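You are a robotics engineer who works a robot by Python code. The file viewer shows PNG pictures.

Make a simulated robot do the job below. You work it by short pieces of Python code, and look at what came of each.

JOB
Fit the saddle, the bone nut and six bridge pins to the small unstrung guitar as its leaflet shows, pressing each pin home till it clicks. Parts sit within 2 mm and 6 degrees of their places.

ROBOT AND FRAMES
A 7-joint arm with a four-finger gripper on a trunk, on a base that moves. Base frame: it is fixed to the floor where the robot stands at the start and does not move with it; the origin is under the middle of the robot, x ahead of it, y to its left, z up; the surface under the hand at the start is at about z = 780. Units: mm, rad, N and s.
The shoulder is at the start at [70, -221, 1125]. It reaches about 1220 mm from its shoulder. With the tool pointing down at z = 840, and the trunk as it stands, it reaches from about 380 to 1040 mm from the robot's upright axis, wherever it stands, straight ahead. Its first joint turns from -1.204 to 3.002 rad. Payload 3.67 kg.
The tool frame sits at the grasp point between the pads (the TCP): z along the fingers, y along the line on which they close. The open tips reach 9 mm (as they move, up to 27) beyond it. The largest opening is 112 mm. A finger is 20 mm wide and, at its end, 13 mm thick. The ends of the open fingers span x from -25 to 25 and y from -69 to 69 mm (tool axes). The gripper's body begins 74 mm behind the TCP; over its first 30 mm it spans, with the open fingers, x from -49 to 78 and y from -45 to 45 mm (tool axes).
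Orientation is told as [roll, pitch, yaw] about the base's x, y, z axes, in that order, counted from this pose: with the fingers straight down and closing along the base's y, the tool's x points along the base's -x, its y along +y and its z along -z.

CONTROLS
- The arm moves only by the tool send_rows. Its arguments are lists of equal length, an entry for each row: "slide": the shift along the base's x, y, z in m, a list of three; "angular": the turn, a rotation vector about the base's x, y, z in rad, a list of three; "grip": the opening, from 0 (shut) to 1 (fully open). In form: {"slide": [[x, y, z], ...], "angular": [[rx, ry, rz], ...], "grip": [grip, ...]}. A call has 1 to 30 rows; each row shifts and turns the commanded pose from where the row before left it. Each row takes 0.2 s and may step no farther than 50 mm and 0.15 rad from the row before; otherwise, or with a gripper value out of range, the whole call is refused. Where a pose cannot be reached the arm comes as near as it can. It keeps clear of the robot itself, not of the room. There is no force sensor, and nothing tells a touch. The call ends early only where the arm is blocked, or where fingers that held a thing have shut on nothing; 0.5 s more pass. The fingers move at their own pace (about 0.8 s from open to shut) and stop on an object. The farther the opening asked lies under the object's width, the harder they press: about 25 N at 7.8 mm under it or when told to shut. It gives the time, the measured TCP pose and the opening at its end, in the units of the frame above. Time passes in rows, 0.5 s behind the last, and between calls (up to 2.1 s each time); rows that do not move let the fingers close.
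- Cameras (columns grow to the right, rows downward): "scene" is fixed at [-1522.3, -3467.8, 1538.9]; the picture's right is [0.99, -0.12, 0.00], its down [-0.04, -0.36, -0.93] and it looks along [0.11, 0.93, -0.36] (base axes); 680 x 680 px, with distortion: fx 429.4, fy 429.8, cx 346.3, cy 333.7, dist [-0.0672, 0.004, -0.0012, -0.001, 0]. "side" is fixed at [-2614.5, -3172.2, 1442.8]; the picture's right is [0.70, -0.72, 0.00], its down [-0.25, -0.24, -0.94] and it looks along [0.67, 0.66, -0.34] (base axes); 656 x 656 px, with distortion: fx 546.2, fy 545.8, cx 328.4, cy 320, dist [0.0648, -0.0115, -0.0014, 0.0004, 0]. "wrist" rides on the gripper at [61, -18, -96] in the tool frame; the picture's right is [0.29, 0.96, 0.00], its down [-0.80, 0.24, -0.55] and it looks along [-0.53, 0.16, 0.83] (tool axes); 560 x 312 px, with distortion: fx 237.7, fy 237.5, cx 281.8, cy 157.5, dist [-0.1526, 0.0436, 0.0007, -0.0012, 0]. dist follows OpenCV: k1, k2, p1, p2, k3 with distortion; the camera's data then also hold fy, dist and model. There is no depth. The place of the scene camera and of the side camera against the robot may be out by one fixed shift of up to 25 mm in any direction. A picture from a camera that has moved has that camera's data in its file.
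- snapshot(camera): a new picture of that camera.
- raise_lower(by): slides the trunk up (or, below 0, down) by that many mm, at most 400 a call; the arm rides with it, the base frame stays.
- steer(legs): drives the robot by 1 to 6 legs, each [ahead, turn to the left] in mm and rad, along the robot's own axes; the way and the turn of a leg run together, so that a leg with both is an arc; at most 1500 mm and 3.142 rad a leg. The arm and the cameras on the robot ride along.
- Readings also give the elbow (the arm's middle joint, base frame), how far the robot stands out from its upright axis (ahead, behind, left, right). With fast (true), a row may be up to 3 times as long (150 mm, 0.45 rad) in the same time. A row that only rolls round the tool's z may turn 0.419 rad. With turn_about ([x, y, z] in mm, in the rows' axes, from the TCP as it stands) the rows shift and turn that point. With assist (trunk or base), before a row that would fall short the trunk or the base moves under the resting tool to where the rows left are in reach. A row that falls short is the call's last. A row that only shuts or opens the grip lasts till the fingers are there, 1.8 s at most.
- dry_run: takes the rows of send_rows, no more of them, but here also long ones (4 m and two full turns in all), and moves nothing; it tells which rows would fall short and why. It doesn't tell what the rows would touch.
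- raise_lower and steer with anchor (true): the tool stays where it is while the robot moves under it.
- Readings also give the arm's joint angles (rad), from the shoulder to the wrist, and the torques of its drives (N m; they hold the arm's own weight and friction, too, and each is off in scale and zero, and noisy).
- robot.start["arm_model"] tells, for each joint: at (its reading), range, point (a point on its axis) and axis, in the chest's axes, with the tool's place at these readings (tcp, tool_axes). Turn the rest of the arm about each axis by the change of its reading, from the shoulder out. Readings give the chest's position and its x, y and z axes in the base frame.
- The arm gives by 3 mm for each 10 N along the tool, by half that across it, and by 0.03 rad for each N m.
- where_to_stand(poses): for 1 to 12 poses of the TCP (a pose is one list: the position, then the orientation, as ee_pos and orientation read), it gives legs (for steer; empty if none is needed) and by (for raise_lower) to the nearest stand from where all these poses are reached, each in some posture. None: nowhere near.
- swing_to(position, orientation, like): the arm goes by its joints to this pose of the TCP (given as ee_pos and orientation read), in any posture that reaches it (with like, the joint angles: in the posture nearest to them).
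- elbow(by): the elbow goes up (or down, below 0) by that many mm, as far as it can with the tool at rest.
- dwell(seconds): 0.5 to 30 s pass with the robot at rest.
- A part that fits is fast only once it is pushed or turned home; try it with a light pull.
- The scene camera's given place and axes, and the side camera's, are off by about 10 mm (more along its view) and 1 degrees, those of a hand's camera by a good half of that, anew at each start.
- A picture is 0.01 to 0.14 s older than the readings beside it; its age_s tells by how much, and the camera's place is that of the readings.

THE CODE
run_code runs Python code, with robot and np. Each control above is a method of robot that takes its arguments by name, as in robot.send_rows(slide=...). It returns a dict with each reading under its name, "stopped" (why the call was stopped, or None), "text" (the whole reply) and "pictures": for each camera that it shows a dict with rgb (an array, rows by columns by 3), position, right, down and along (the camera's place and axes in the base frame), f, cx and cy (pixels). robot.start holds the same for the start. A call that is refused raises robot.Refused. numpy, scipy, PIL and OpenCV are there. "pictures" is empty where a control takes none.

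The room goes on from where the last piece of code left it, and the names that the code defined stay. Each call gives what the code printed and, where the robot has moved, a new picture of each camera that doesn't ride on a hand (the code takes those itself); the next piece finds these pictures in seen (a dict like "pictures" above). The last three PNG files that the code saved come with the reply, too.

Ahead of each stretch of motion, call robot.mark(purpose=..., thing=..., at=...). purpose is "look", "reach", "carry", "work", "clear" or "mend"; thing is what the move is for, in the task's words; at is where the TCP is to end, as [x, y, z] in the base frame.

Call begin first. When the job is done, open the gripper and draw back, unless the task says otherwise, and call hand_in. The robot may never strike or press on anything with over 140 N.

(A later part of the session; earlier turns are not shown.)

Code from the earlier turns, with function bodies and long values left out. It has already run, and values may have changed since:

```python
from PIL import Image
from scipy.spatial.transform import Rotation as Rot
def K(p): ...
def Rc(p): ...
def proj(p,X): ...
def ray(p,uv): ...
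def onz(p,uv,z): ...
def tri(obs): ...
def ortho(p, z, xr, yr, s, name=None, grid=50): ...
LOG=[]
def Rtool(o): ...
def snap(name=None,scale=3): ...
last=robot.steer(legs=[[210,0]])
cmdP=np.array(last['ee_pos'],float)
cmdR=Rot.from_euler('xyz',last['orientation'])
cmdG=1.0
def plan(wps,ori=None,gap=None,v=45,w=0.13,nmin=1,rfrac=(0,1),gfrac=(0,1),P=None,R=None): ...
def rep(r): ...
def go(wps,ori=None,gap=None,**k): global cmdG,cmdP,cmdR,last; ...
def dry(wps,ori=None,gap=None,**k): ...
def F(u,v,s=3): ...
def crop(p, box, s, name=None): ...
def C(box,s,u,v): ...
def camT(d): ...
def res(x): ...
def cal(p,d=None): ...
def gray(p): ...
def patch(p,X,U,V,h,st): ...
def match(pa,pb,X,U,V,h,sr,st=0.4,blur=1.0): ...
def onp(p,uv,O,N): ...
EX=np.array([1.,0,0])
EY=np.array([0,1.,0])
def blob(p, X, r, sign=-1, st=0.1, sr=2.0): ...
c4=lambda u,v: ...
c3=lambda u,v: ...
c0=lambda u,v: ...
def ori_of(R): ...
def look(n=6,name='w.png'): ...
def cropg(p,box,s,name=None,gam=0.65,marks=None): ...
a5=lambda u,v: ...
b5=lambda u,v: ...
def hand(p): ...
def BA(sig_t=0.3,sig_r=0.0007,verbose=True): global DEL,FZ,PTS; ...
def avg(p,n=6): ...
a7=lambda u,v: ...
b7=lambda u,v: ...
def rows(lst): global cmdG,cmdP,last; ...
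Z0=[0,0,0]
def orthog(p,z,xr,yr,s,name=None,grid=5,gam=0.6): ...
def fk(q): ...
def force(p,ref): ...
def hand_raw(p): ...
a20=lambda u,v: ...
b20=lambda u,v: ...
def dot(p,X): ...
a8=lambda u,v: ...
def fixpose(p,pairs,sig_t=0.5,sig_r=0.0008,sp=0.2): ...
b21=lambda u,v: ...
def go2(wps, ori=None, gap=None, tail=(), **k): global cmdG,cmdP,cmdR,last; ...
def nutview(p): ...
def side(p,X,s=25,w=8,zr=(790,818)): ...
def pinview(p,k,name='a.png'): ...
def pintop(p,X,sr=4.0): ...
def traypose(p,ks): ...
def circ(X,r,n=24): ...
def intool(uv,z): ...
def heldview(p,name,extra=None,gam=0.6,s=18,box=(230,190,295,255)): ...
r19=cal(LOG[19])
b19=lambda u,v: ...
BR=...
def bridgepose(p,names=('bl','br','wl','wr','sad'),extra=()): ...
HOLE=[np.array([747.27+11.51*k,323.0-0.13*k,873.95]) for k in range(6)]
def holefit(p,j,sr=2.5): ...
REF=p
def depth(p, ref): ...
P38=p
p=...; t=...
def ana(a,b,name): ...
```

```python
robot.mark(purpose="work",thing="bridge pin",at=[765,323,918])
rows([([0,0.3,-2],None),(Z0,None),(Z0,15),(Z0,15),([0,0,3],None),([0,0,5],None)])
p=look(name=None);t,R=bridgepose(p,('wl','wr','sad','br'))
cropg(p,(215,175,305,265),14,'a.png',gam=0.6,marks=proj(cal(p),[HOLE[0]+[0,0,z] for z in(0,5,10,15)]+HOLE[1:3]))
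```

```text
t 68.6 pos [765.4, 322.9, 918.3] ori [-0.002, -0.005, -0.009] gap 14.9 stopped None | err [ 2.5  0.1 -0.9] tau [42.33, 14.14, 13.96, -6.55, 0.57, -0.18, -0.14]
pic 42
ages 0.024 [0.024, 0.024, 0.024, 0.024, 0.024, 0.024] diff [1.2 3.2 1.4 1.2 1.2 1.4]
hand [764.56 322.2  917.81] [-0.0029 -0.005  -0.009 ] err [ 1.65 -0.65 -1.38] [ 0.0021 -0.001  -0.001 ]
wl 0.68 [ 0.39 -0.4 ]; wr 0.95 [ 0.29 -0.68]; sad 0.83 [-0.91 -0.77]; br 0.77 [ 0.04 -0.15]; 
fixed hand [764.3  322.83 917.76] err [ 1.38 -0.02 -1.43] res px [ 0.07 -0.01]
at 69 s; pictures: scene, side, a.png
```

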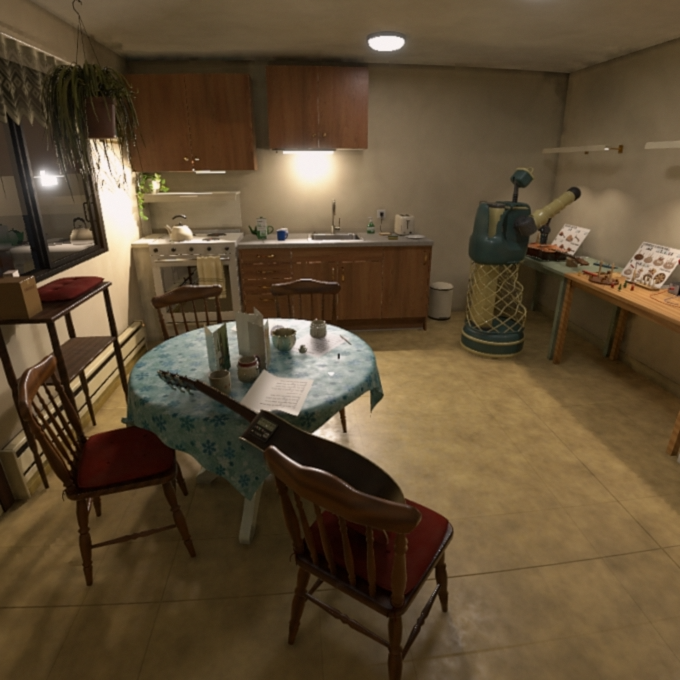

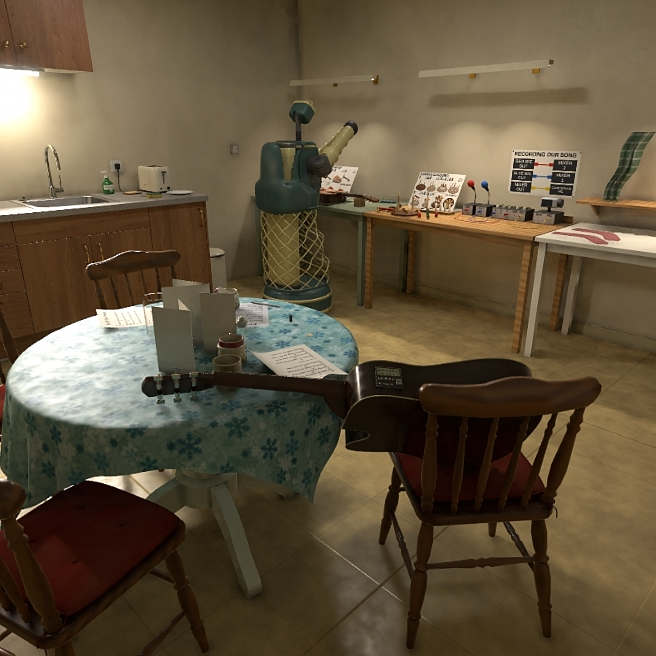

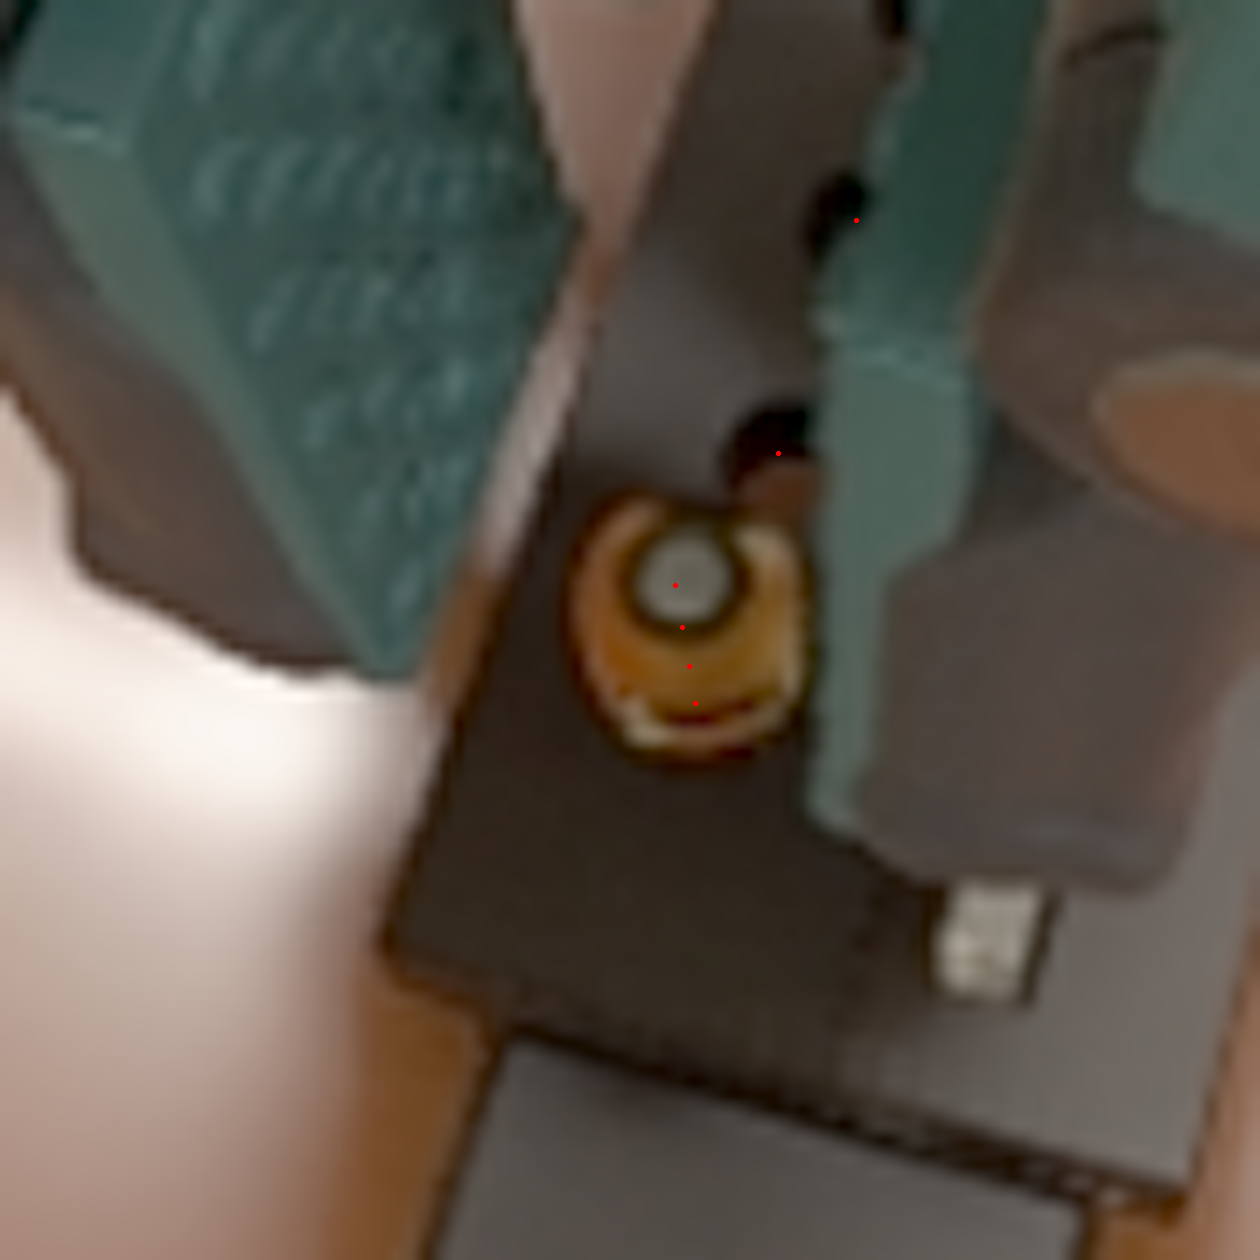

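```python
robot.mark(purpose="work",thing="bridge pin",at=[765,323,911])
rows([([0.3,0,1.5],None),(Z0,0),(Z0,0),([0,0,-3],None),([0,0,-2.5],None),([0,0,-1.5],None)])
p=look(name=None);print('F',force(p,REF),fk(p['q'])[0]);t,R=depth(p,P38)
cropg(p,(215,175,305,265),14,'a.png',gam=0.6,marks=proj(cal(p),[HOLE[0]+[0,0,z] for z in(0,5,10,15)]))
```

```text
t 70.5 pos [764.3, 322.4, 913.3] ori [-0.002, -0.002, -0.011] gap 0.1 stopped None | err [ 1.1 -0.4 -0.4] tau [41.06, 13.18, 12.81, -4.75, 0.41, -0.22, -0.15]
pic 43
ages 0.047 [0.047, 0.047, 0.047, 0.047, 0.047, 0.047] diff [1.2 3.1 2.1 4.7 3.6 3. ]
hand [764.08 321.71 913.31] [-0.003  -0.0025 -0.0104] err [ 0.87 -1.14 -0.39] [ 0.002   0.0015 -0.0024]
F [1.01015281 1.5105635  3.4616287 ] [ 557.69234727  318.91101928 -212.08835373]
fixed hand [764.56 322.7  914.79] err [ 1.34 -0.15  1.1 ] res px [ 0.11  0.16 -0.19 -0.08 -0.16 -0.11  0.25  0.04]
at 70 s; pictures: scene, side, a.png
```

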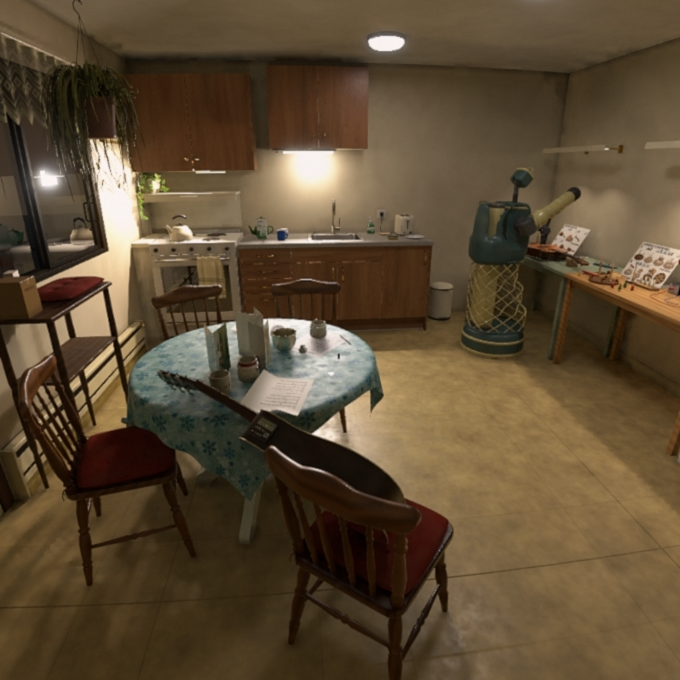

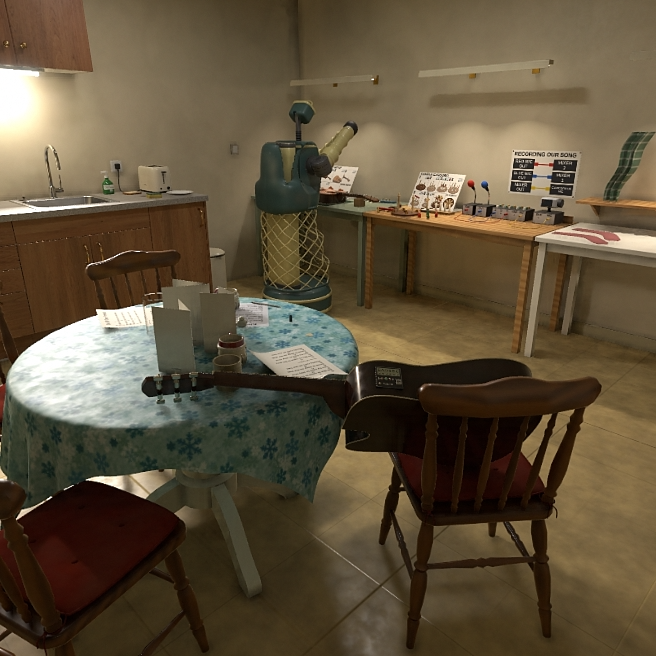

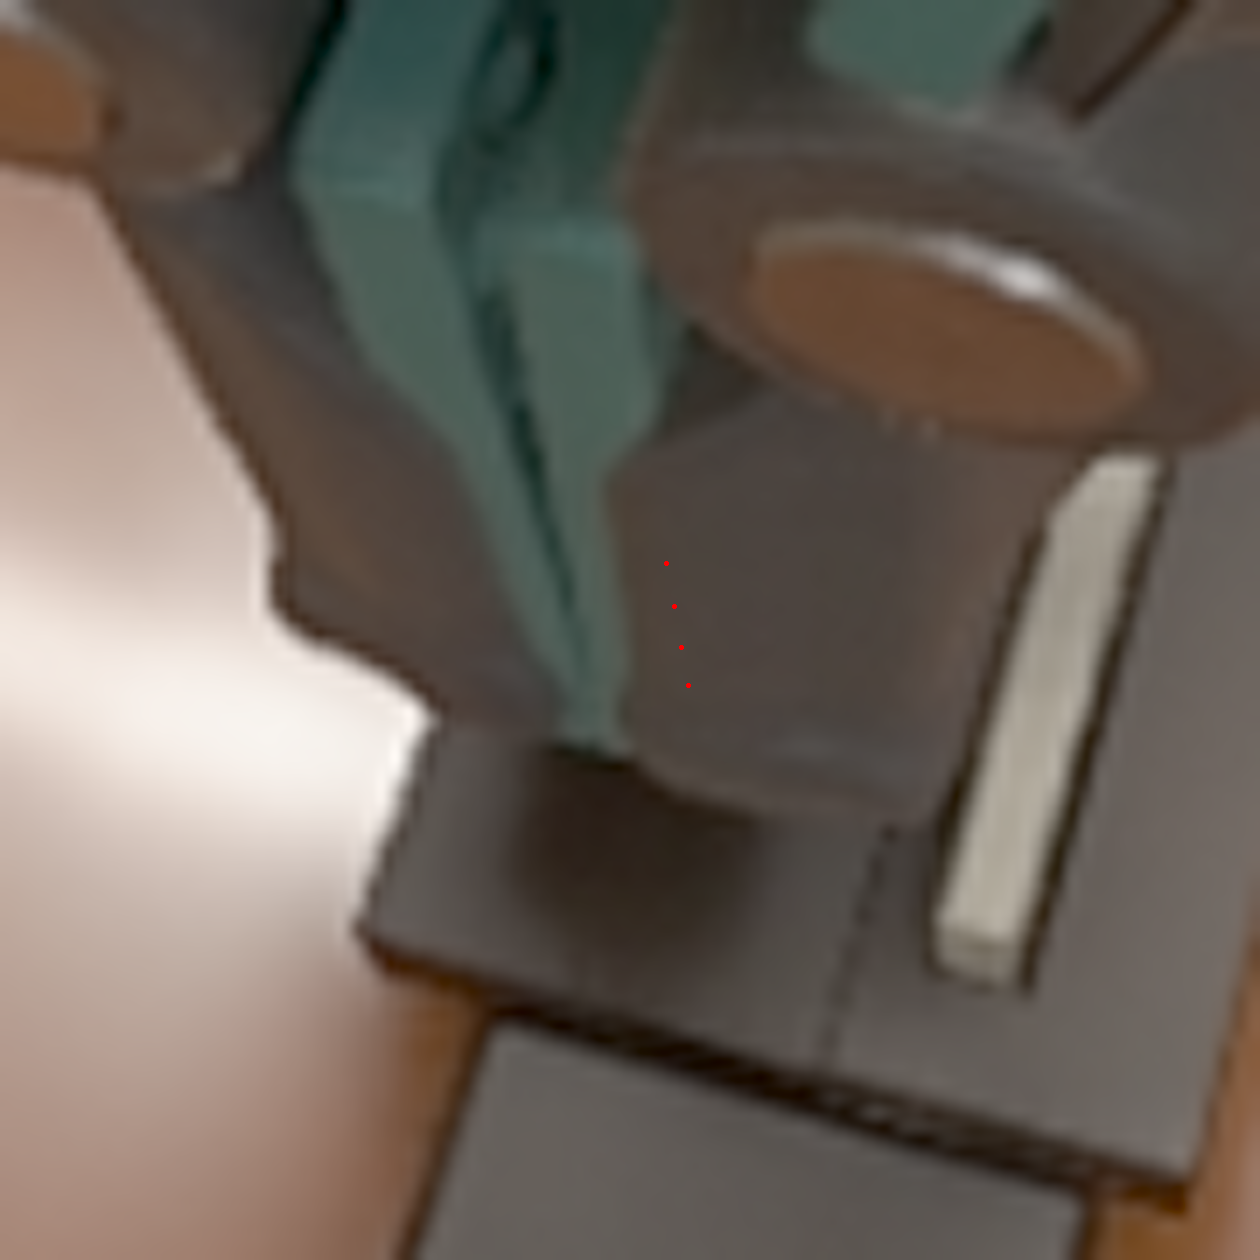

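```python
for _ in range(2):
    rows([([0,0,-1.5],None),([0,0,-1.5],None)])
    p=look(name=None);print('F',force(p,REF),fk(p['q'])[0]);t,R=depth(p,P38)
cropg(p,(215,175,305,265),14,'a.png',gam=0.6,marks=proj(cal(p),[HOLE[0]+[0,0,z] for z in(0,5,10,15)]))
```

```text
t 71.2 pos [765.3, 323.3, 911.9] ori [-0.002, -0.003, -0.011] gap 0.1 stopped None | err [2.1 0.5 1.2] tau [40.2, 11.97, 12.33, -4.65, 0.4, -0.16, -0.09]
pic 44
ages 0.033 [0.033, 0.033, 0.033, 0.033, 0.033, 0.033] diff [2.8 2.  5.  1.7 2.1 3.9]
hand [765.11 322.55 911.62] [-0.0019 -0.0029 -0.0099] err [ 1.9  -0.3   0.92] [ 0.0031  0.0011 -0.0019]
F [0.9046957  0.76411478 5.46336994] [ 557.93280971  319.34390569 -213.75186559]
fixed hand [764.16 322.31 912.38] err [ 0.95 -0.54  1.68] res px [ 0.06  0.19 -0.17 -0.09 -0.13 -0.12  0.24  0.01]
t 71.8 pos [765.3, 322.3, 909.7] ori [-0.002, -0.002, -0.011] gap 0.1 stopped None | err [ 2.1 -0.5  2. ] tau [37.93, 12.77, 11.89, -4.7, 0.25, -0.16, -0.15]
pic 45
ages 0.034 [0.034, 0.034, 0.034, 0.034, 0.034, 0.034] diff [3.1 3.1 4.3 2.9 1.1 3.6]
hand [764.45 321.93 910.14] [-0.0019 -0.0011 -0.0111] err [ 1.24 -0.92  2.44] [ 0.0031  0.0029 -0.0031]
F [-0.1190718   0.67108432  7.95532036] [ 558.22359755  319.13921011 -216.20016149]
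fixed hand [764.64 322.26 910.71] err [ 1.42 -0.59  3.01] res px [ 0.07  0.08 -0.13 -0.07 -0.12  0.    0.19 -0.  ]
at 72 s; pictures: scene, side, a.png
```

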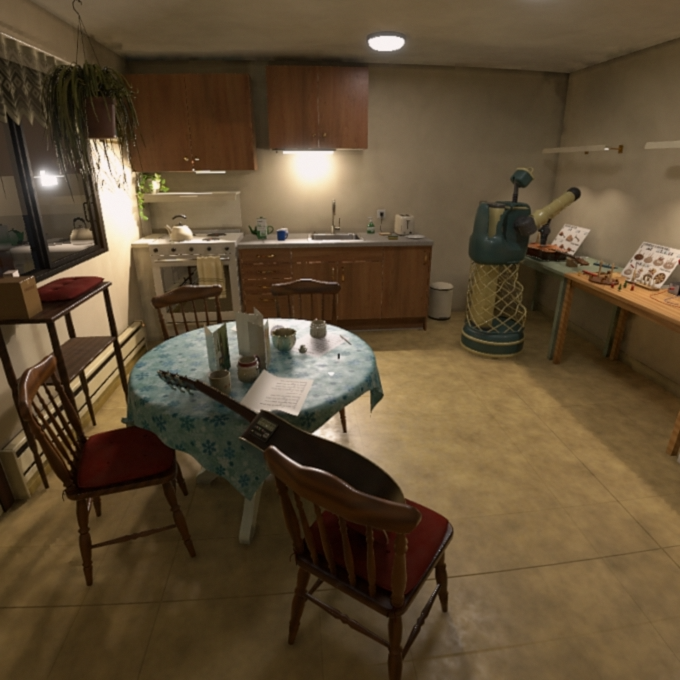

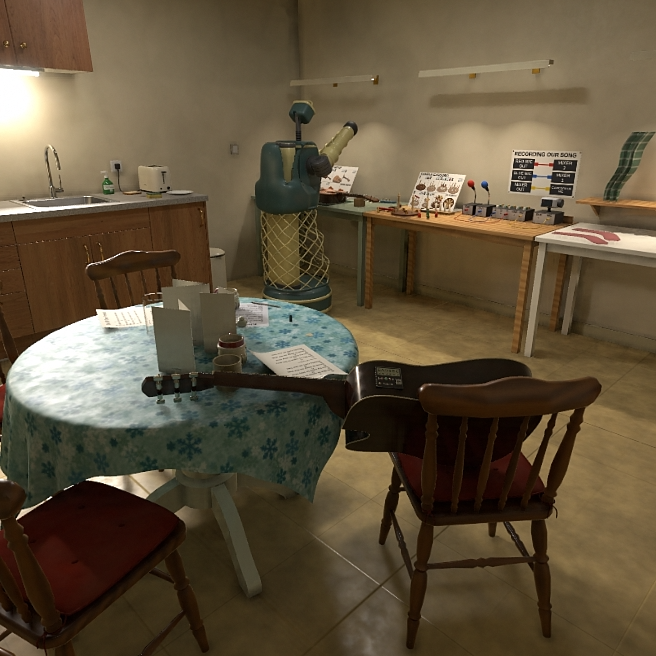

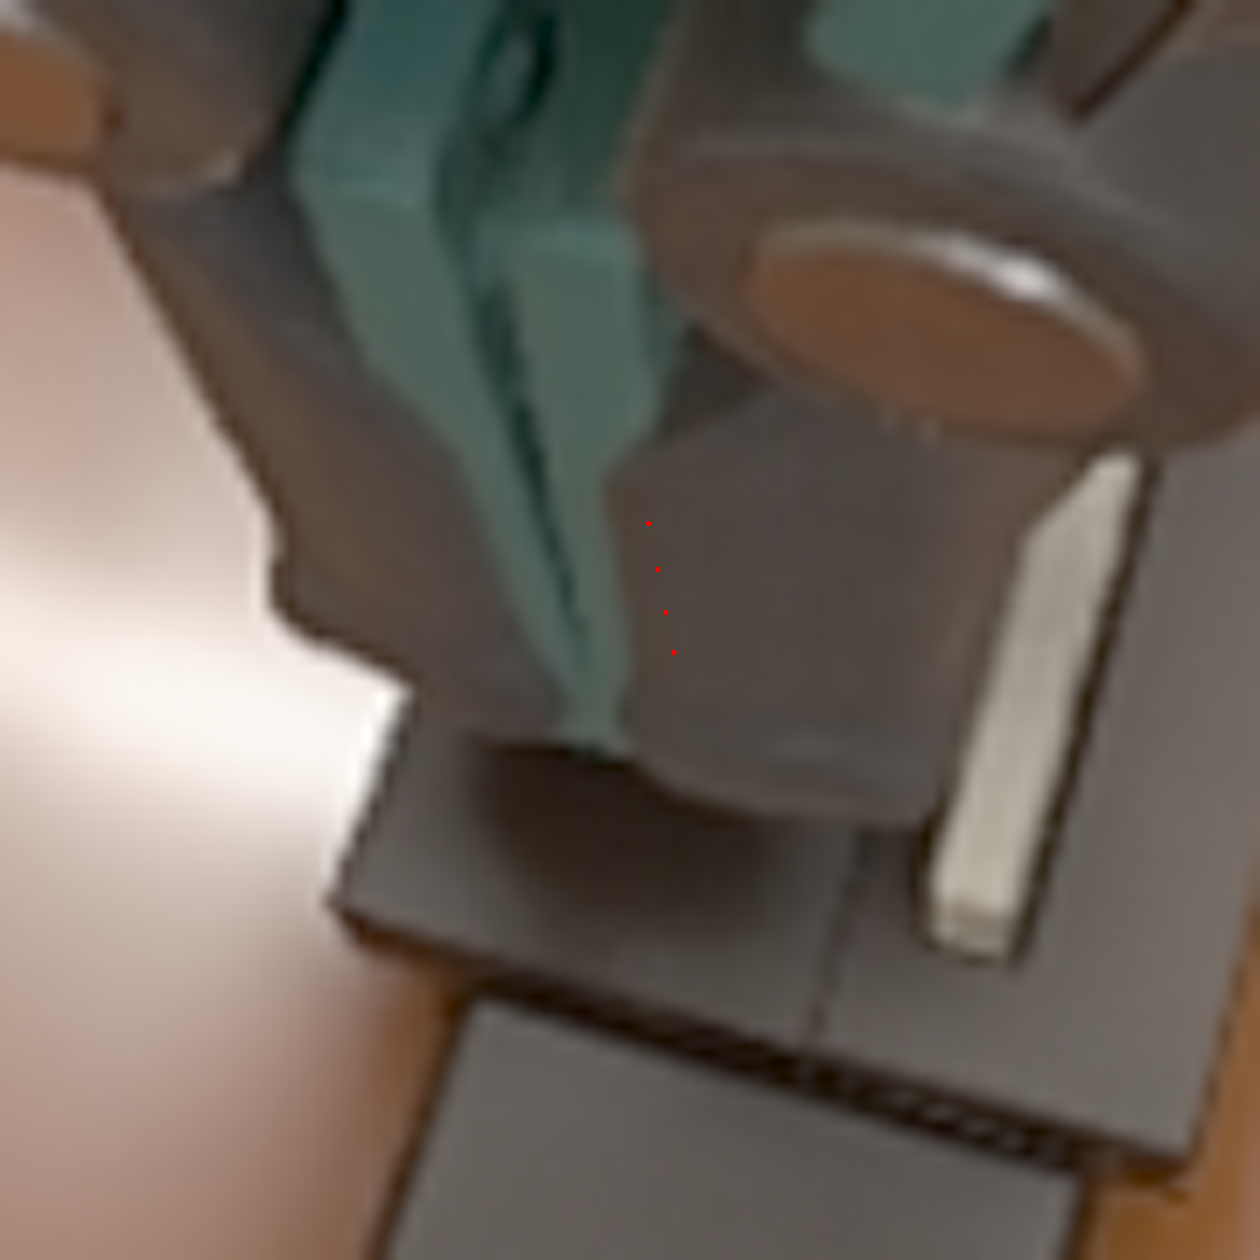

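```python
for dy in (0.5,0.0):
    rows([([0,dy,-1.5],None),([0,dy,-1.5],None)])
    p=look(name=None);print('F',force(p,REF),fk(p['q'])[0]);t,R=depth(p,P38)
cropg(p,(215,175,305,265),14,'a.png',gam=0.6,marks=proj(cal(p),[HOLE[0]+[0,0,z] for z in(0,5,10,15)]))
```

```text
t 72.4 pos [765.4, 322.5, 909.5] ori [-0.001, 0.002, -0.008] gap 0.1 stopped None | err [ 2.2 -1.3  4.8] tau [35.3, 9.06, 9.27, -4.37, 0.2, 0.41, -0.03]
pic 46
ages 0.036 [0.036, 0.036, 0.036, 0.036, 0.036, 0.036] diff [3.3 6.8 1.2 3.5 1.1 4.3]
hand [765.2  321.95 909.8 ] [-0.0008  0.0017 -0.0078] err [ 1.98 -1.9   5.11] [0.0042 0.0057 0.0002]
F [-1.19786974 -2.29468911 15.59521347] [ 558.78063361  319.64256661 -216.49586223]
fixed hand [764.7  322.37 910.71] err [ 1.49 -1.48  6.01] res px [ 0.01  0.17 -0.18 -0.17 -0.1   0.02  0.27 -0.01]
t 72.9 pos [765.5, 322.8, 909.3] ori [-0.002, 0.006, -0.007] gap 0.1 stopped None | err [ 2.3 -1.   7.6] tau [32.93, 7.56, 9.09, -3.64, -0.06, 1.33, 0.12]
pic 47
ages 0.038 [0.038, 0.038, 0.038, 0.038, 0.038, 0.038] diff [4.1 2.2 2.7 1.4 1.3 1.5]
hand [765.03 322.7  909.55] [-0.0027  0.005  -0.0076] err [ 1.81 -1.15  7.86] [0.0023 0.009  0.0004]
F [-1.61072832 -5.64957126 20.47063627] [ 558.39524677  320.47584887 -216.81708222]
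fixed hand [764.76 322.64 910.85] err [ 1.54 -1.21  9.15] res px [-0.08  0.21 -0.25 -0.21  0.32  0.01]
at 73 s; pictures: scene, side, a.png
```

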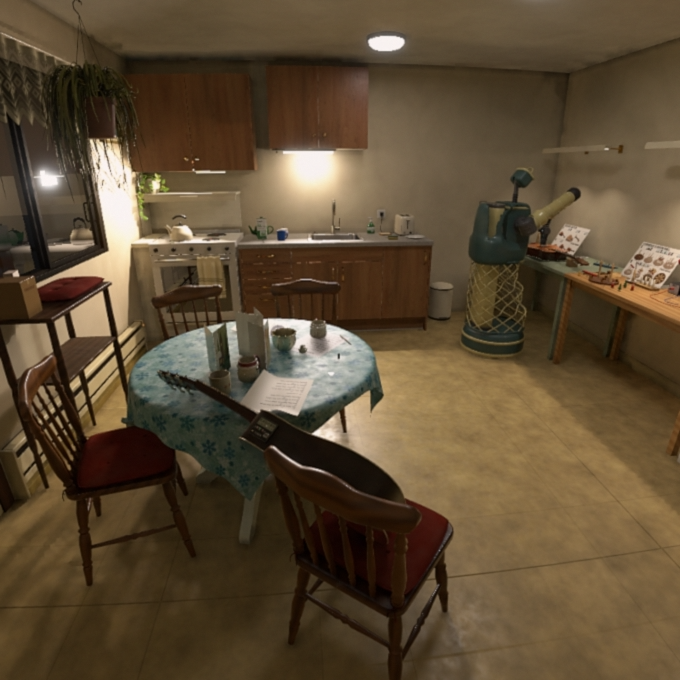

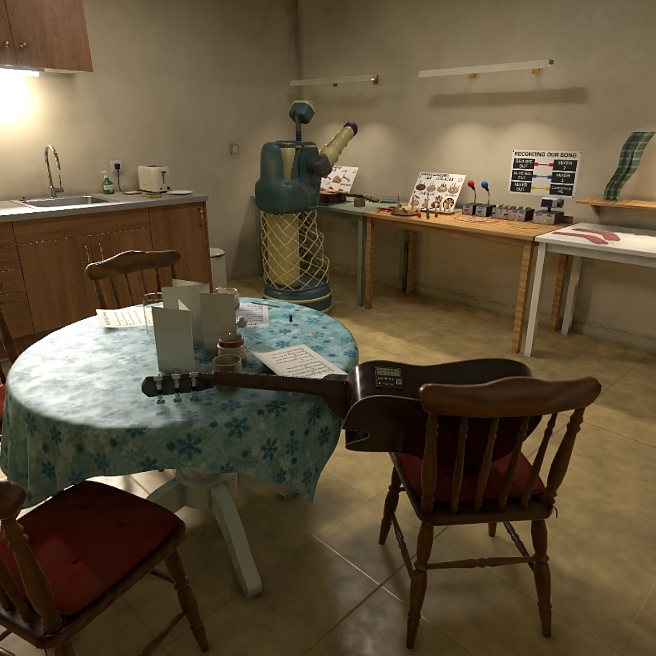

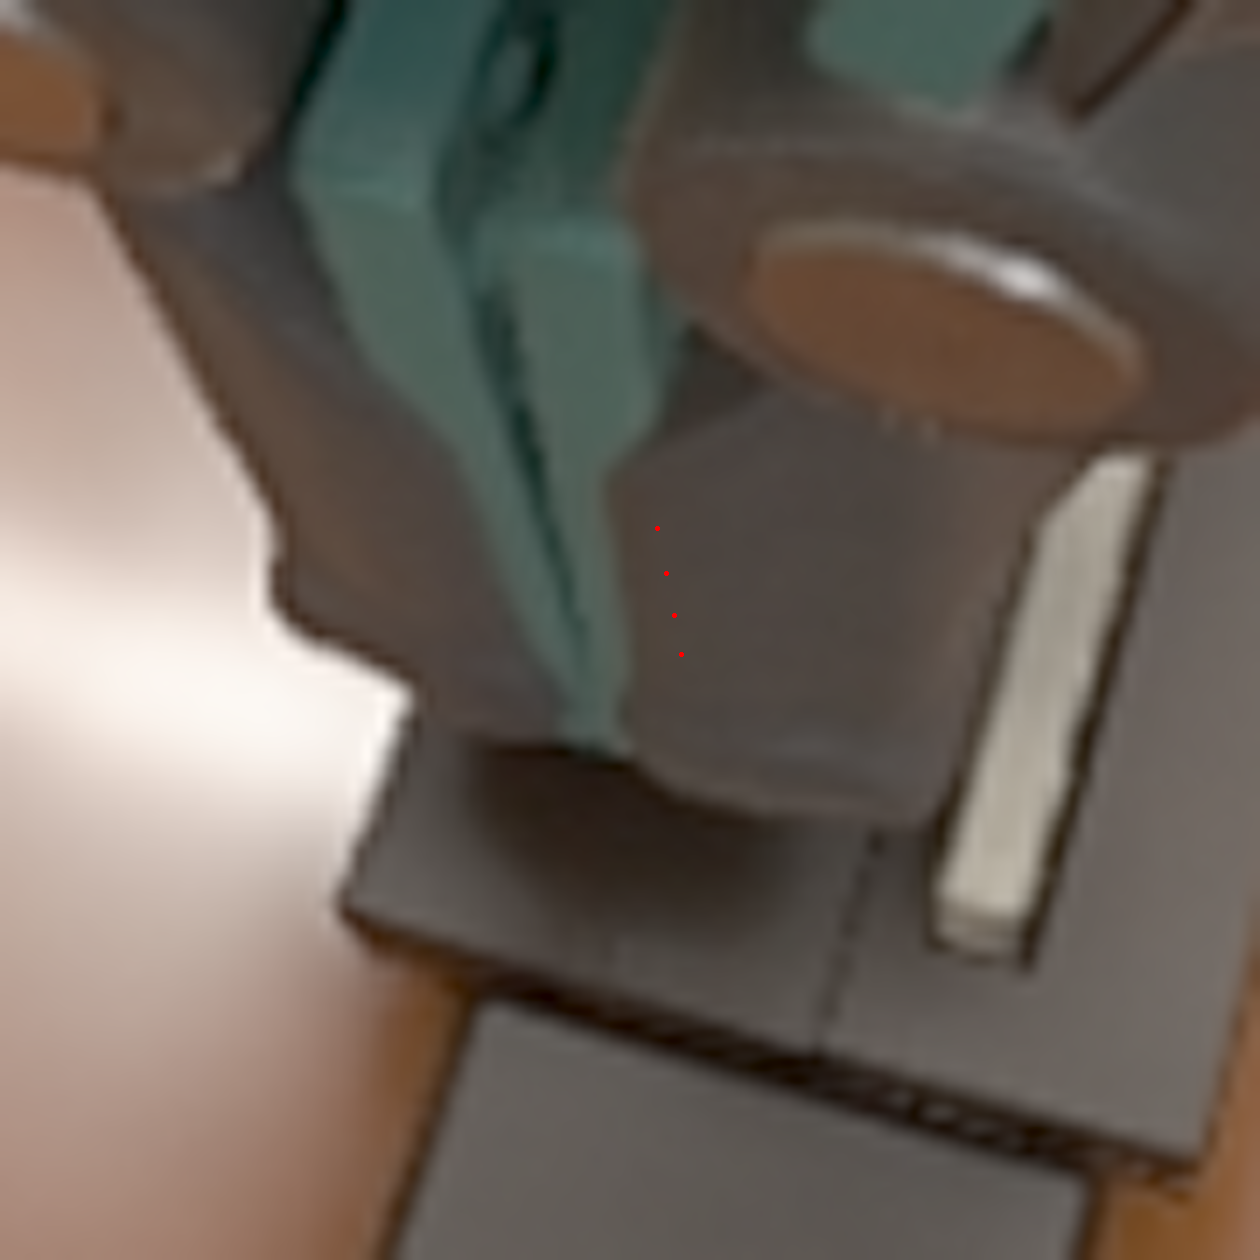

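```python
OFFB=np.array([1.75,0.2,-0.9])
ORR=np.array([-0.27,-0.002,-0.008])
def tcp_for(X,ori,loc=(18.5,0,26.3)): return np.array(X)-Rtool(ori)@np.array(loc)
def seq(parts):
    # parts: list of (target cmd pos, ori or None, gap or None, fractions); one call
    global cmdP,cmdR,cmdG,last
    S=[];A=[];G=[]
    for P,o,g,fr in parts:
        R1=cmdR if o is None else Rot.from_euler('xyz',o);rv=(R1*cmdR.inv()).as_rotvec()
        P=cmdP if P is None else np.array(P,float)
        if g is not None: cmdG=g/112
        for f in fr: S.append(((P-cmdP)*f/1000).tolist());A.append((rv*f).tolist());G.append(cmdG)
        cmdP,cmdR=P,R1
    last=robot.send_rows(slide=S,angular=A,grip=G);rep(last)
    if last['stopped']: print(last['text'])
j=0
TH=tcp_for(HOLE[j]+[0,0.3,13],ORR)-OFFB
robot.mark(purpose="work",thing="bridge pin",at=(TH-[0,0,7]).round().tolist())
seq([(cmdP+[0,-0.7,12],None,None,(.45,.55)),(TH,ORR,15,(.3,.4,.3))])
p=look(name=None);REFR=p;t,R=depth(p,LOG[19])
cropg(p,(215,175,305,265),14,'a.png',gam=0.6,marks=proj(cal(p),[HOLE[0]+[0,0,z] for z in(0,9.5,15)]+HOLE[1:3]))
```

```text
t 74.4 pos [766.1, 330.0, 912.1] ori [-0.27, 0.002, -0.01] gap 15.0 stopped None | err [ 2.1  0.  -1.1] tau [42.39, 17.0, 13.32, -7.97, 0.42, -0.45, -0.1]
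pic 48
ages 0.026 [0.026, 0.026, 0.026, 0.026, 0.026, 0.026] diff [1.2 1.7 4.7 1.8 1.1 2. ]
hand [765.81 329.82 912.28] [-0.2711  0.001  -0.0097] err [ 1.78 -0.15 -0.96] [-0.0011  0.003  -0.0017]
at 74 s; pictures: scene, side, a.png
```

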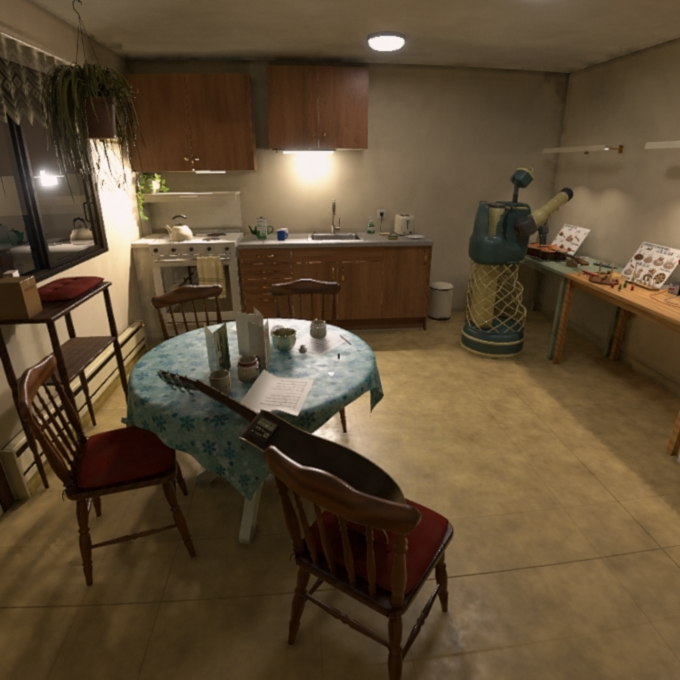

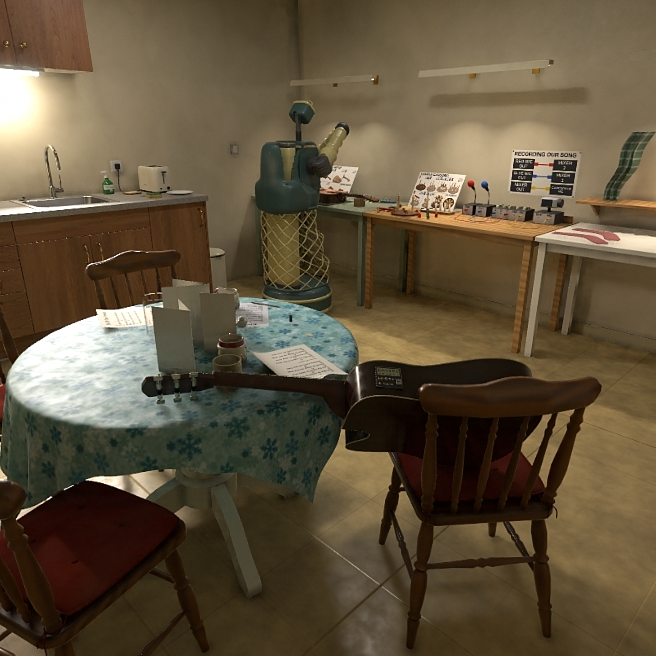

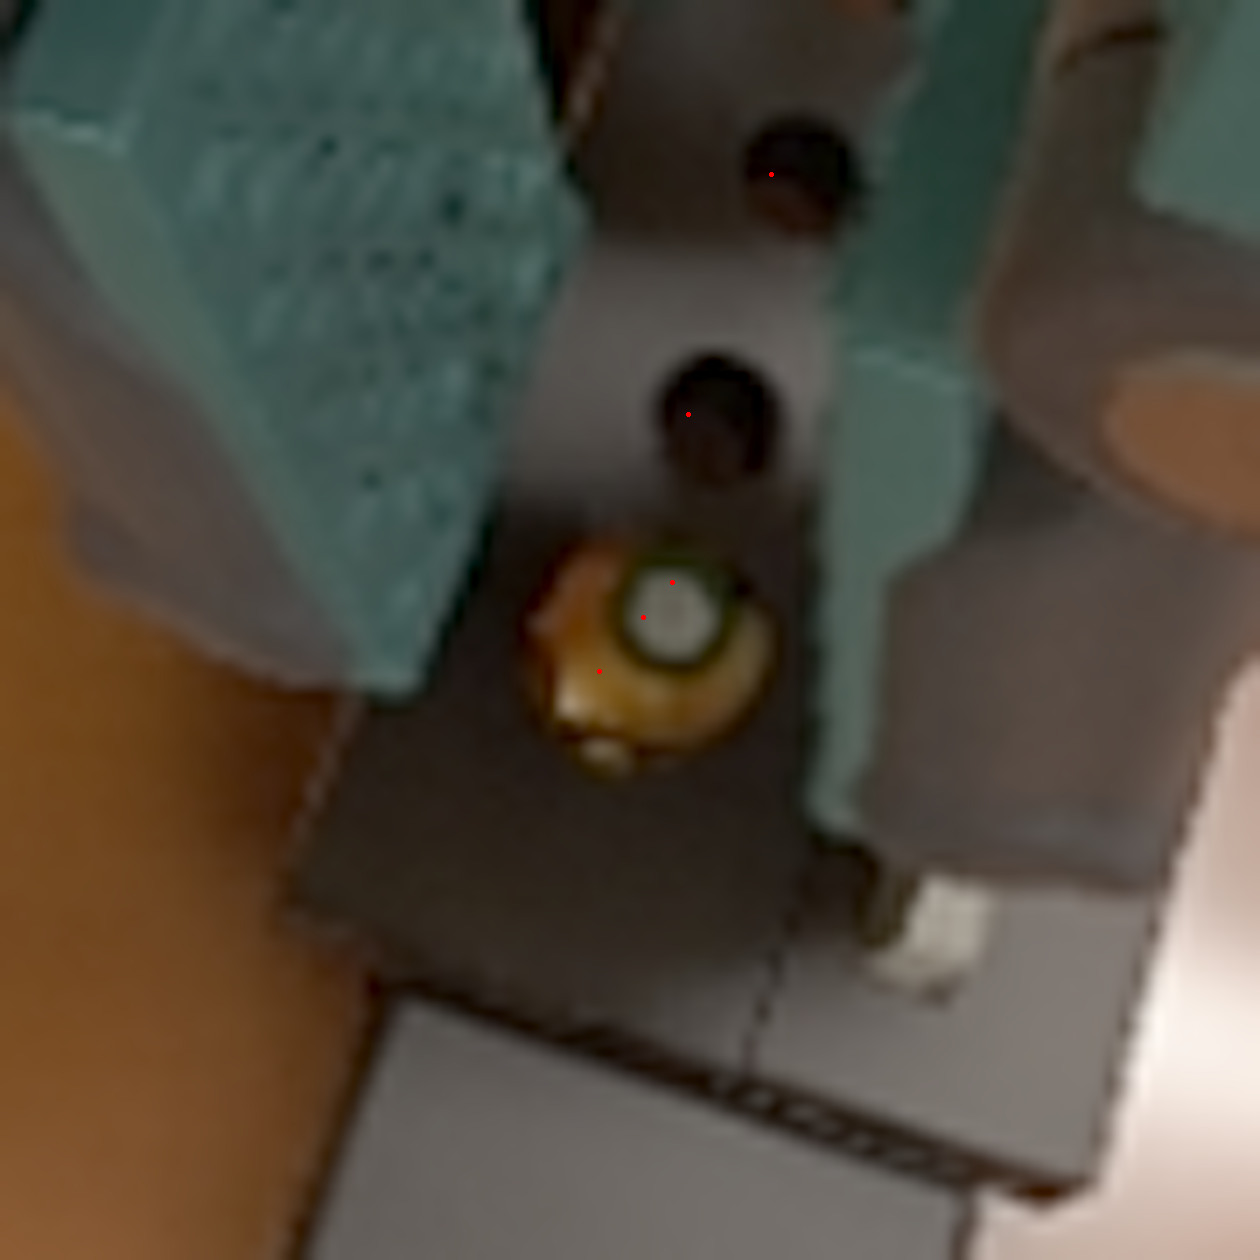

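```python
def holespose(p,js,extra=()):
    p.pop('hfix',None)
    pr=[(HOLE[k],blob(p,HOLE[k],2.85,sr=2.5)) for k in js]+list(extra)
    return fixpose(p,pr,sig_t=0.7,sig_r=0.001,sp=0.2)
def pinheight(p,j):
    uv=pintop(p,HOLE[j]+[0,0,10],sr=2.5);q=cal(p)
    zs=np.arange(4,22,0.1);d=[np.linalg.norm(proj(q,HOLE[j]+[0,0,z])-uv) for z in zs]
    print('pin',j,'top above bridge',round(zs[np.argmin(d)],1),'miss px',round(min(d),2));return uv
t,R=holespose(p,(1,2));uv=pinheight(p,0)
TG=tcp_for(HOLE[j]+[0,0.2,6.5],ORR)
e=OFFB+0.5*((t-cmdP)-OFFB);print(e)
seq([(TG-e,None,None,(.45,.35,.2))])
p=look(name=None);print('F',force(p,REFR));t,R=holespose(p,(1,2));uv=pinheight(p,0);print('top in tool',R.T@(HOLE[0]+[0,0,9.6]-t))
cropg(p,(215,175,305,265),14,'a.png',gam=0.6,marks=proj(cal(p),[HOLE[0]+[0,0,z] for z in(0,9.5,15)]+HOLE[1:3]))
```

```text
fixed hand [765.54 331.08 912.18] err [ 1.52  1.11 -1.05] res px [-0.02 -0.1   0.08  0.12]
pin 0 top above bridge 9.7 miss px 0.62
[ 1.63326687  0.65442933 -0.97741287]
t 75.2 pos [765.1, 329.4, 906.8] ori [-0.27, 0.0, -0.01] gap 15.0 stopped None | err [ 1. -0. -0.] tau [42.35, 17.28, 13.52, -6.6, 0.31, -0.52, -0.1]
pic 49
ages 0.045 [0.045, 0.045, 0.045, 0.045, 0.045, 0.045] diff [2.9 5.3 2.9 3.1 5.  2.3]
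hand [764.71 329.02 906.47] [-0.2701 -0.0009 -0.0087] err [ 0.56 -0.39 -0.34] [-0.0001  0.0011 -0.0007]
F [0.85311163 1.10434937 0.36358572]
fixed hand [764.59 329.98 906.72] err [ 0.44  0.57 -0.09] res px [ 0.09 -0.2  -0.05  0.22]
pin 0 top above bridge 8.7 miss px 0.19
top in tool [17.27625673 -0.69637894 24.21686537]
at 75 s; pictures: scene, side, a.png
```

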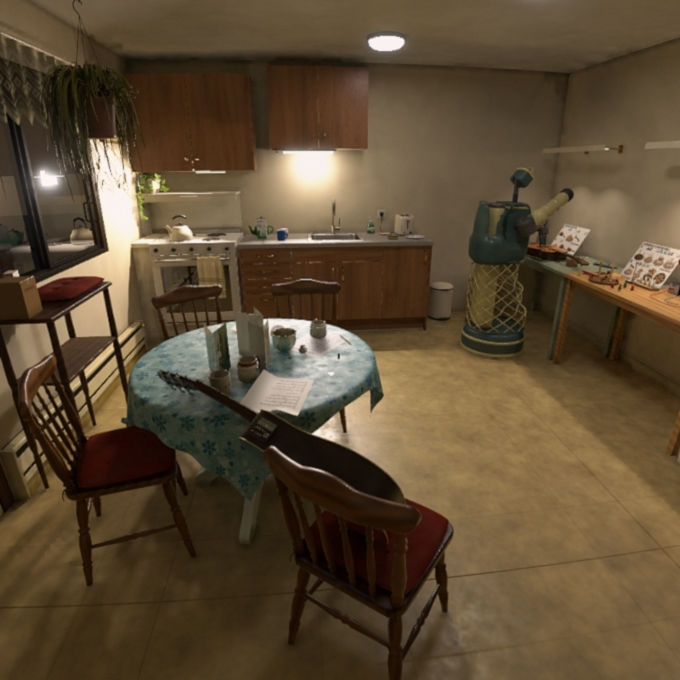

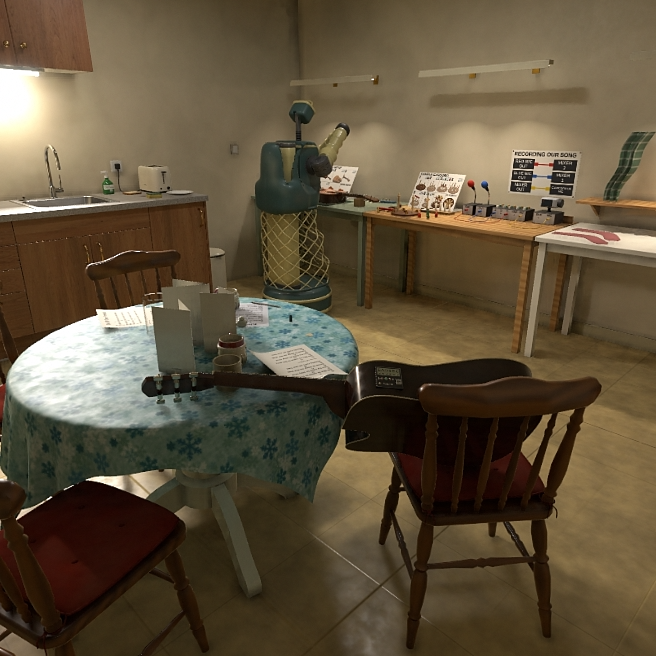

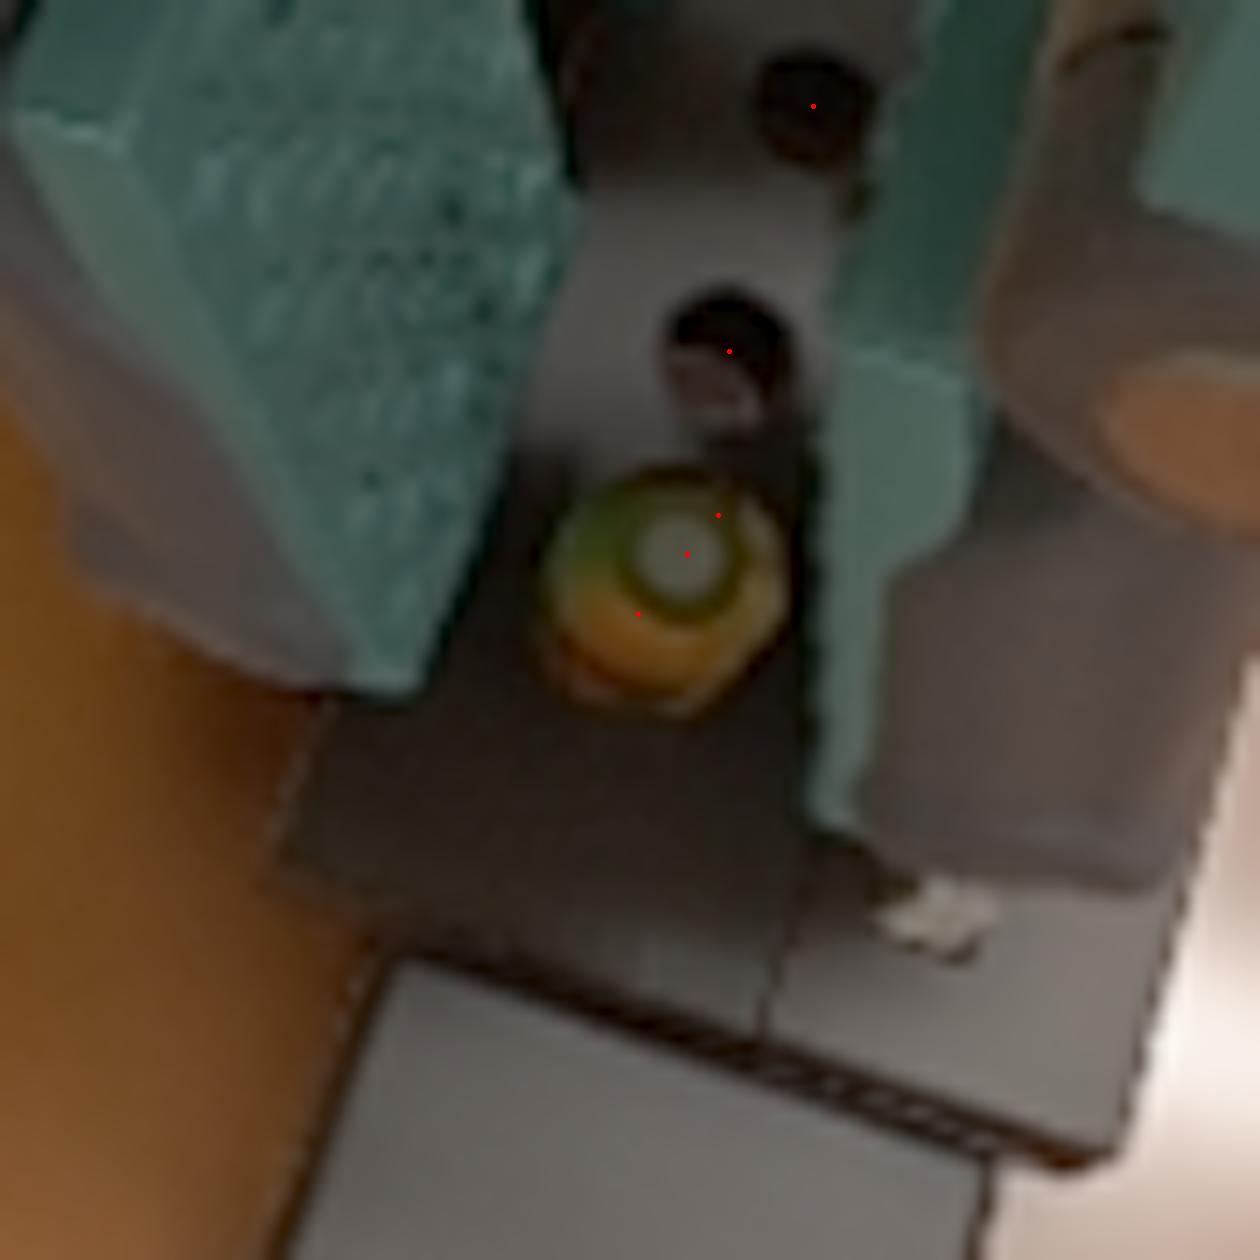

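```python
PR=p
rows([([0,-0.1,-0.5],None),(Z0,0),(Z0,0)])
p=look(name=None);print('F',force(p,PR));t,R=depth(p,PR)
cropg(p,(215,175,305,265),14,'a.png',gam=0.6,marks=proj(cal(p),[HOLE[0]+[0,0,z] for z in(0,9.5)]))
rows([([0,0,1.2],None),([0,0,1.2],None)])
p=look(name=None);print('F',force(p,PR));t,R=depth(p,PR)
cropg(p,(215,175,305,265),14,'b.png',gam=0.6,marks=proj(cal(p),[HOLE[0]+[0,0,z] for z in(0,9.5)]))
```

```text
t 76.1 pos [765.5, 330.6, 907.6] ori [-0.27, 0.004, -0.01] gap 0.0 stopped None | err [1.4 1.3 1.3] tau [36.64, 15.3, 10.53, -5.62, 0.49, -0.52, -0.06]
pic 50
ages 0.048 [0.048, 0.048, 0.048, 0.048, 0.048, 0.048] diff [2.4 1.9 2.3 2.5 1.2 2.6]
hand [765.3  331.02 907.87] [-0.271   0.0021 -0.009 ] err [1.16 1.71 1.56] [-0.001   0.0041 -0.001 ]
F [-0.62516328  0.92212827  8.80842602]
fixed hand [764.89 331.29 906.76] err [0.75 1.97 0.45] res px [ 0.36 -0.89 -0.17  0.41 -0.17  0.52]
t 76.8 pos [766.4, 330.2, 910.2] ori [-0.269, 0.002, -0.011] gap 0.0 stopped None | err [2.3 0.9 1.5] tau [40.44, 17.52, 11.76, -6.9, 0.34, -1.11, -0.19]
pic 51
ages 0.05 [0.05, 0.05, 0.05, 0.05, 0.05, 0.05] diff [1.6 1.5 1.2 1.8 1.1 1.8]
hand [766.07 330.69 909.36] [-0.2695  0.0004 -0.01  ] err [1.93 1.38 0.65] [ 0.0005  0.0024 -0.002 ]
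F [-0.88675782  2.09907913  2.0653251 ]
fixed hand [766.99 328.49 898.39] err [  2.85  -0.82 -10.32] res px [ 0.05 -0.76 -0.3   0.32  0.27  0.46]
at 77 s; pictures: scene, side, a.png, b.png
```

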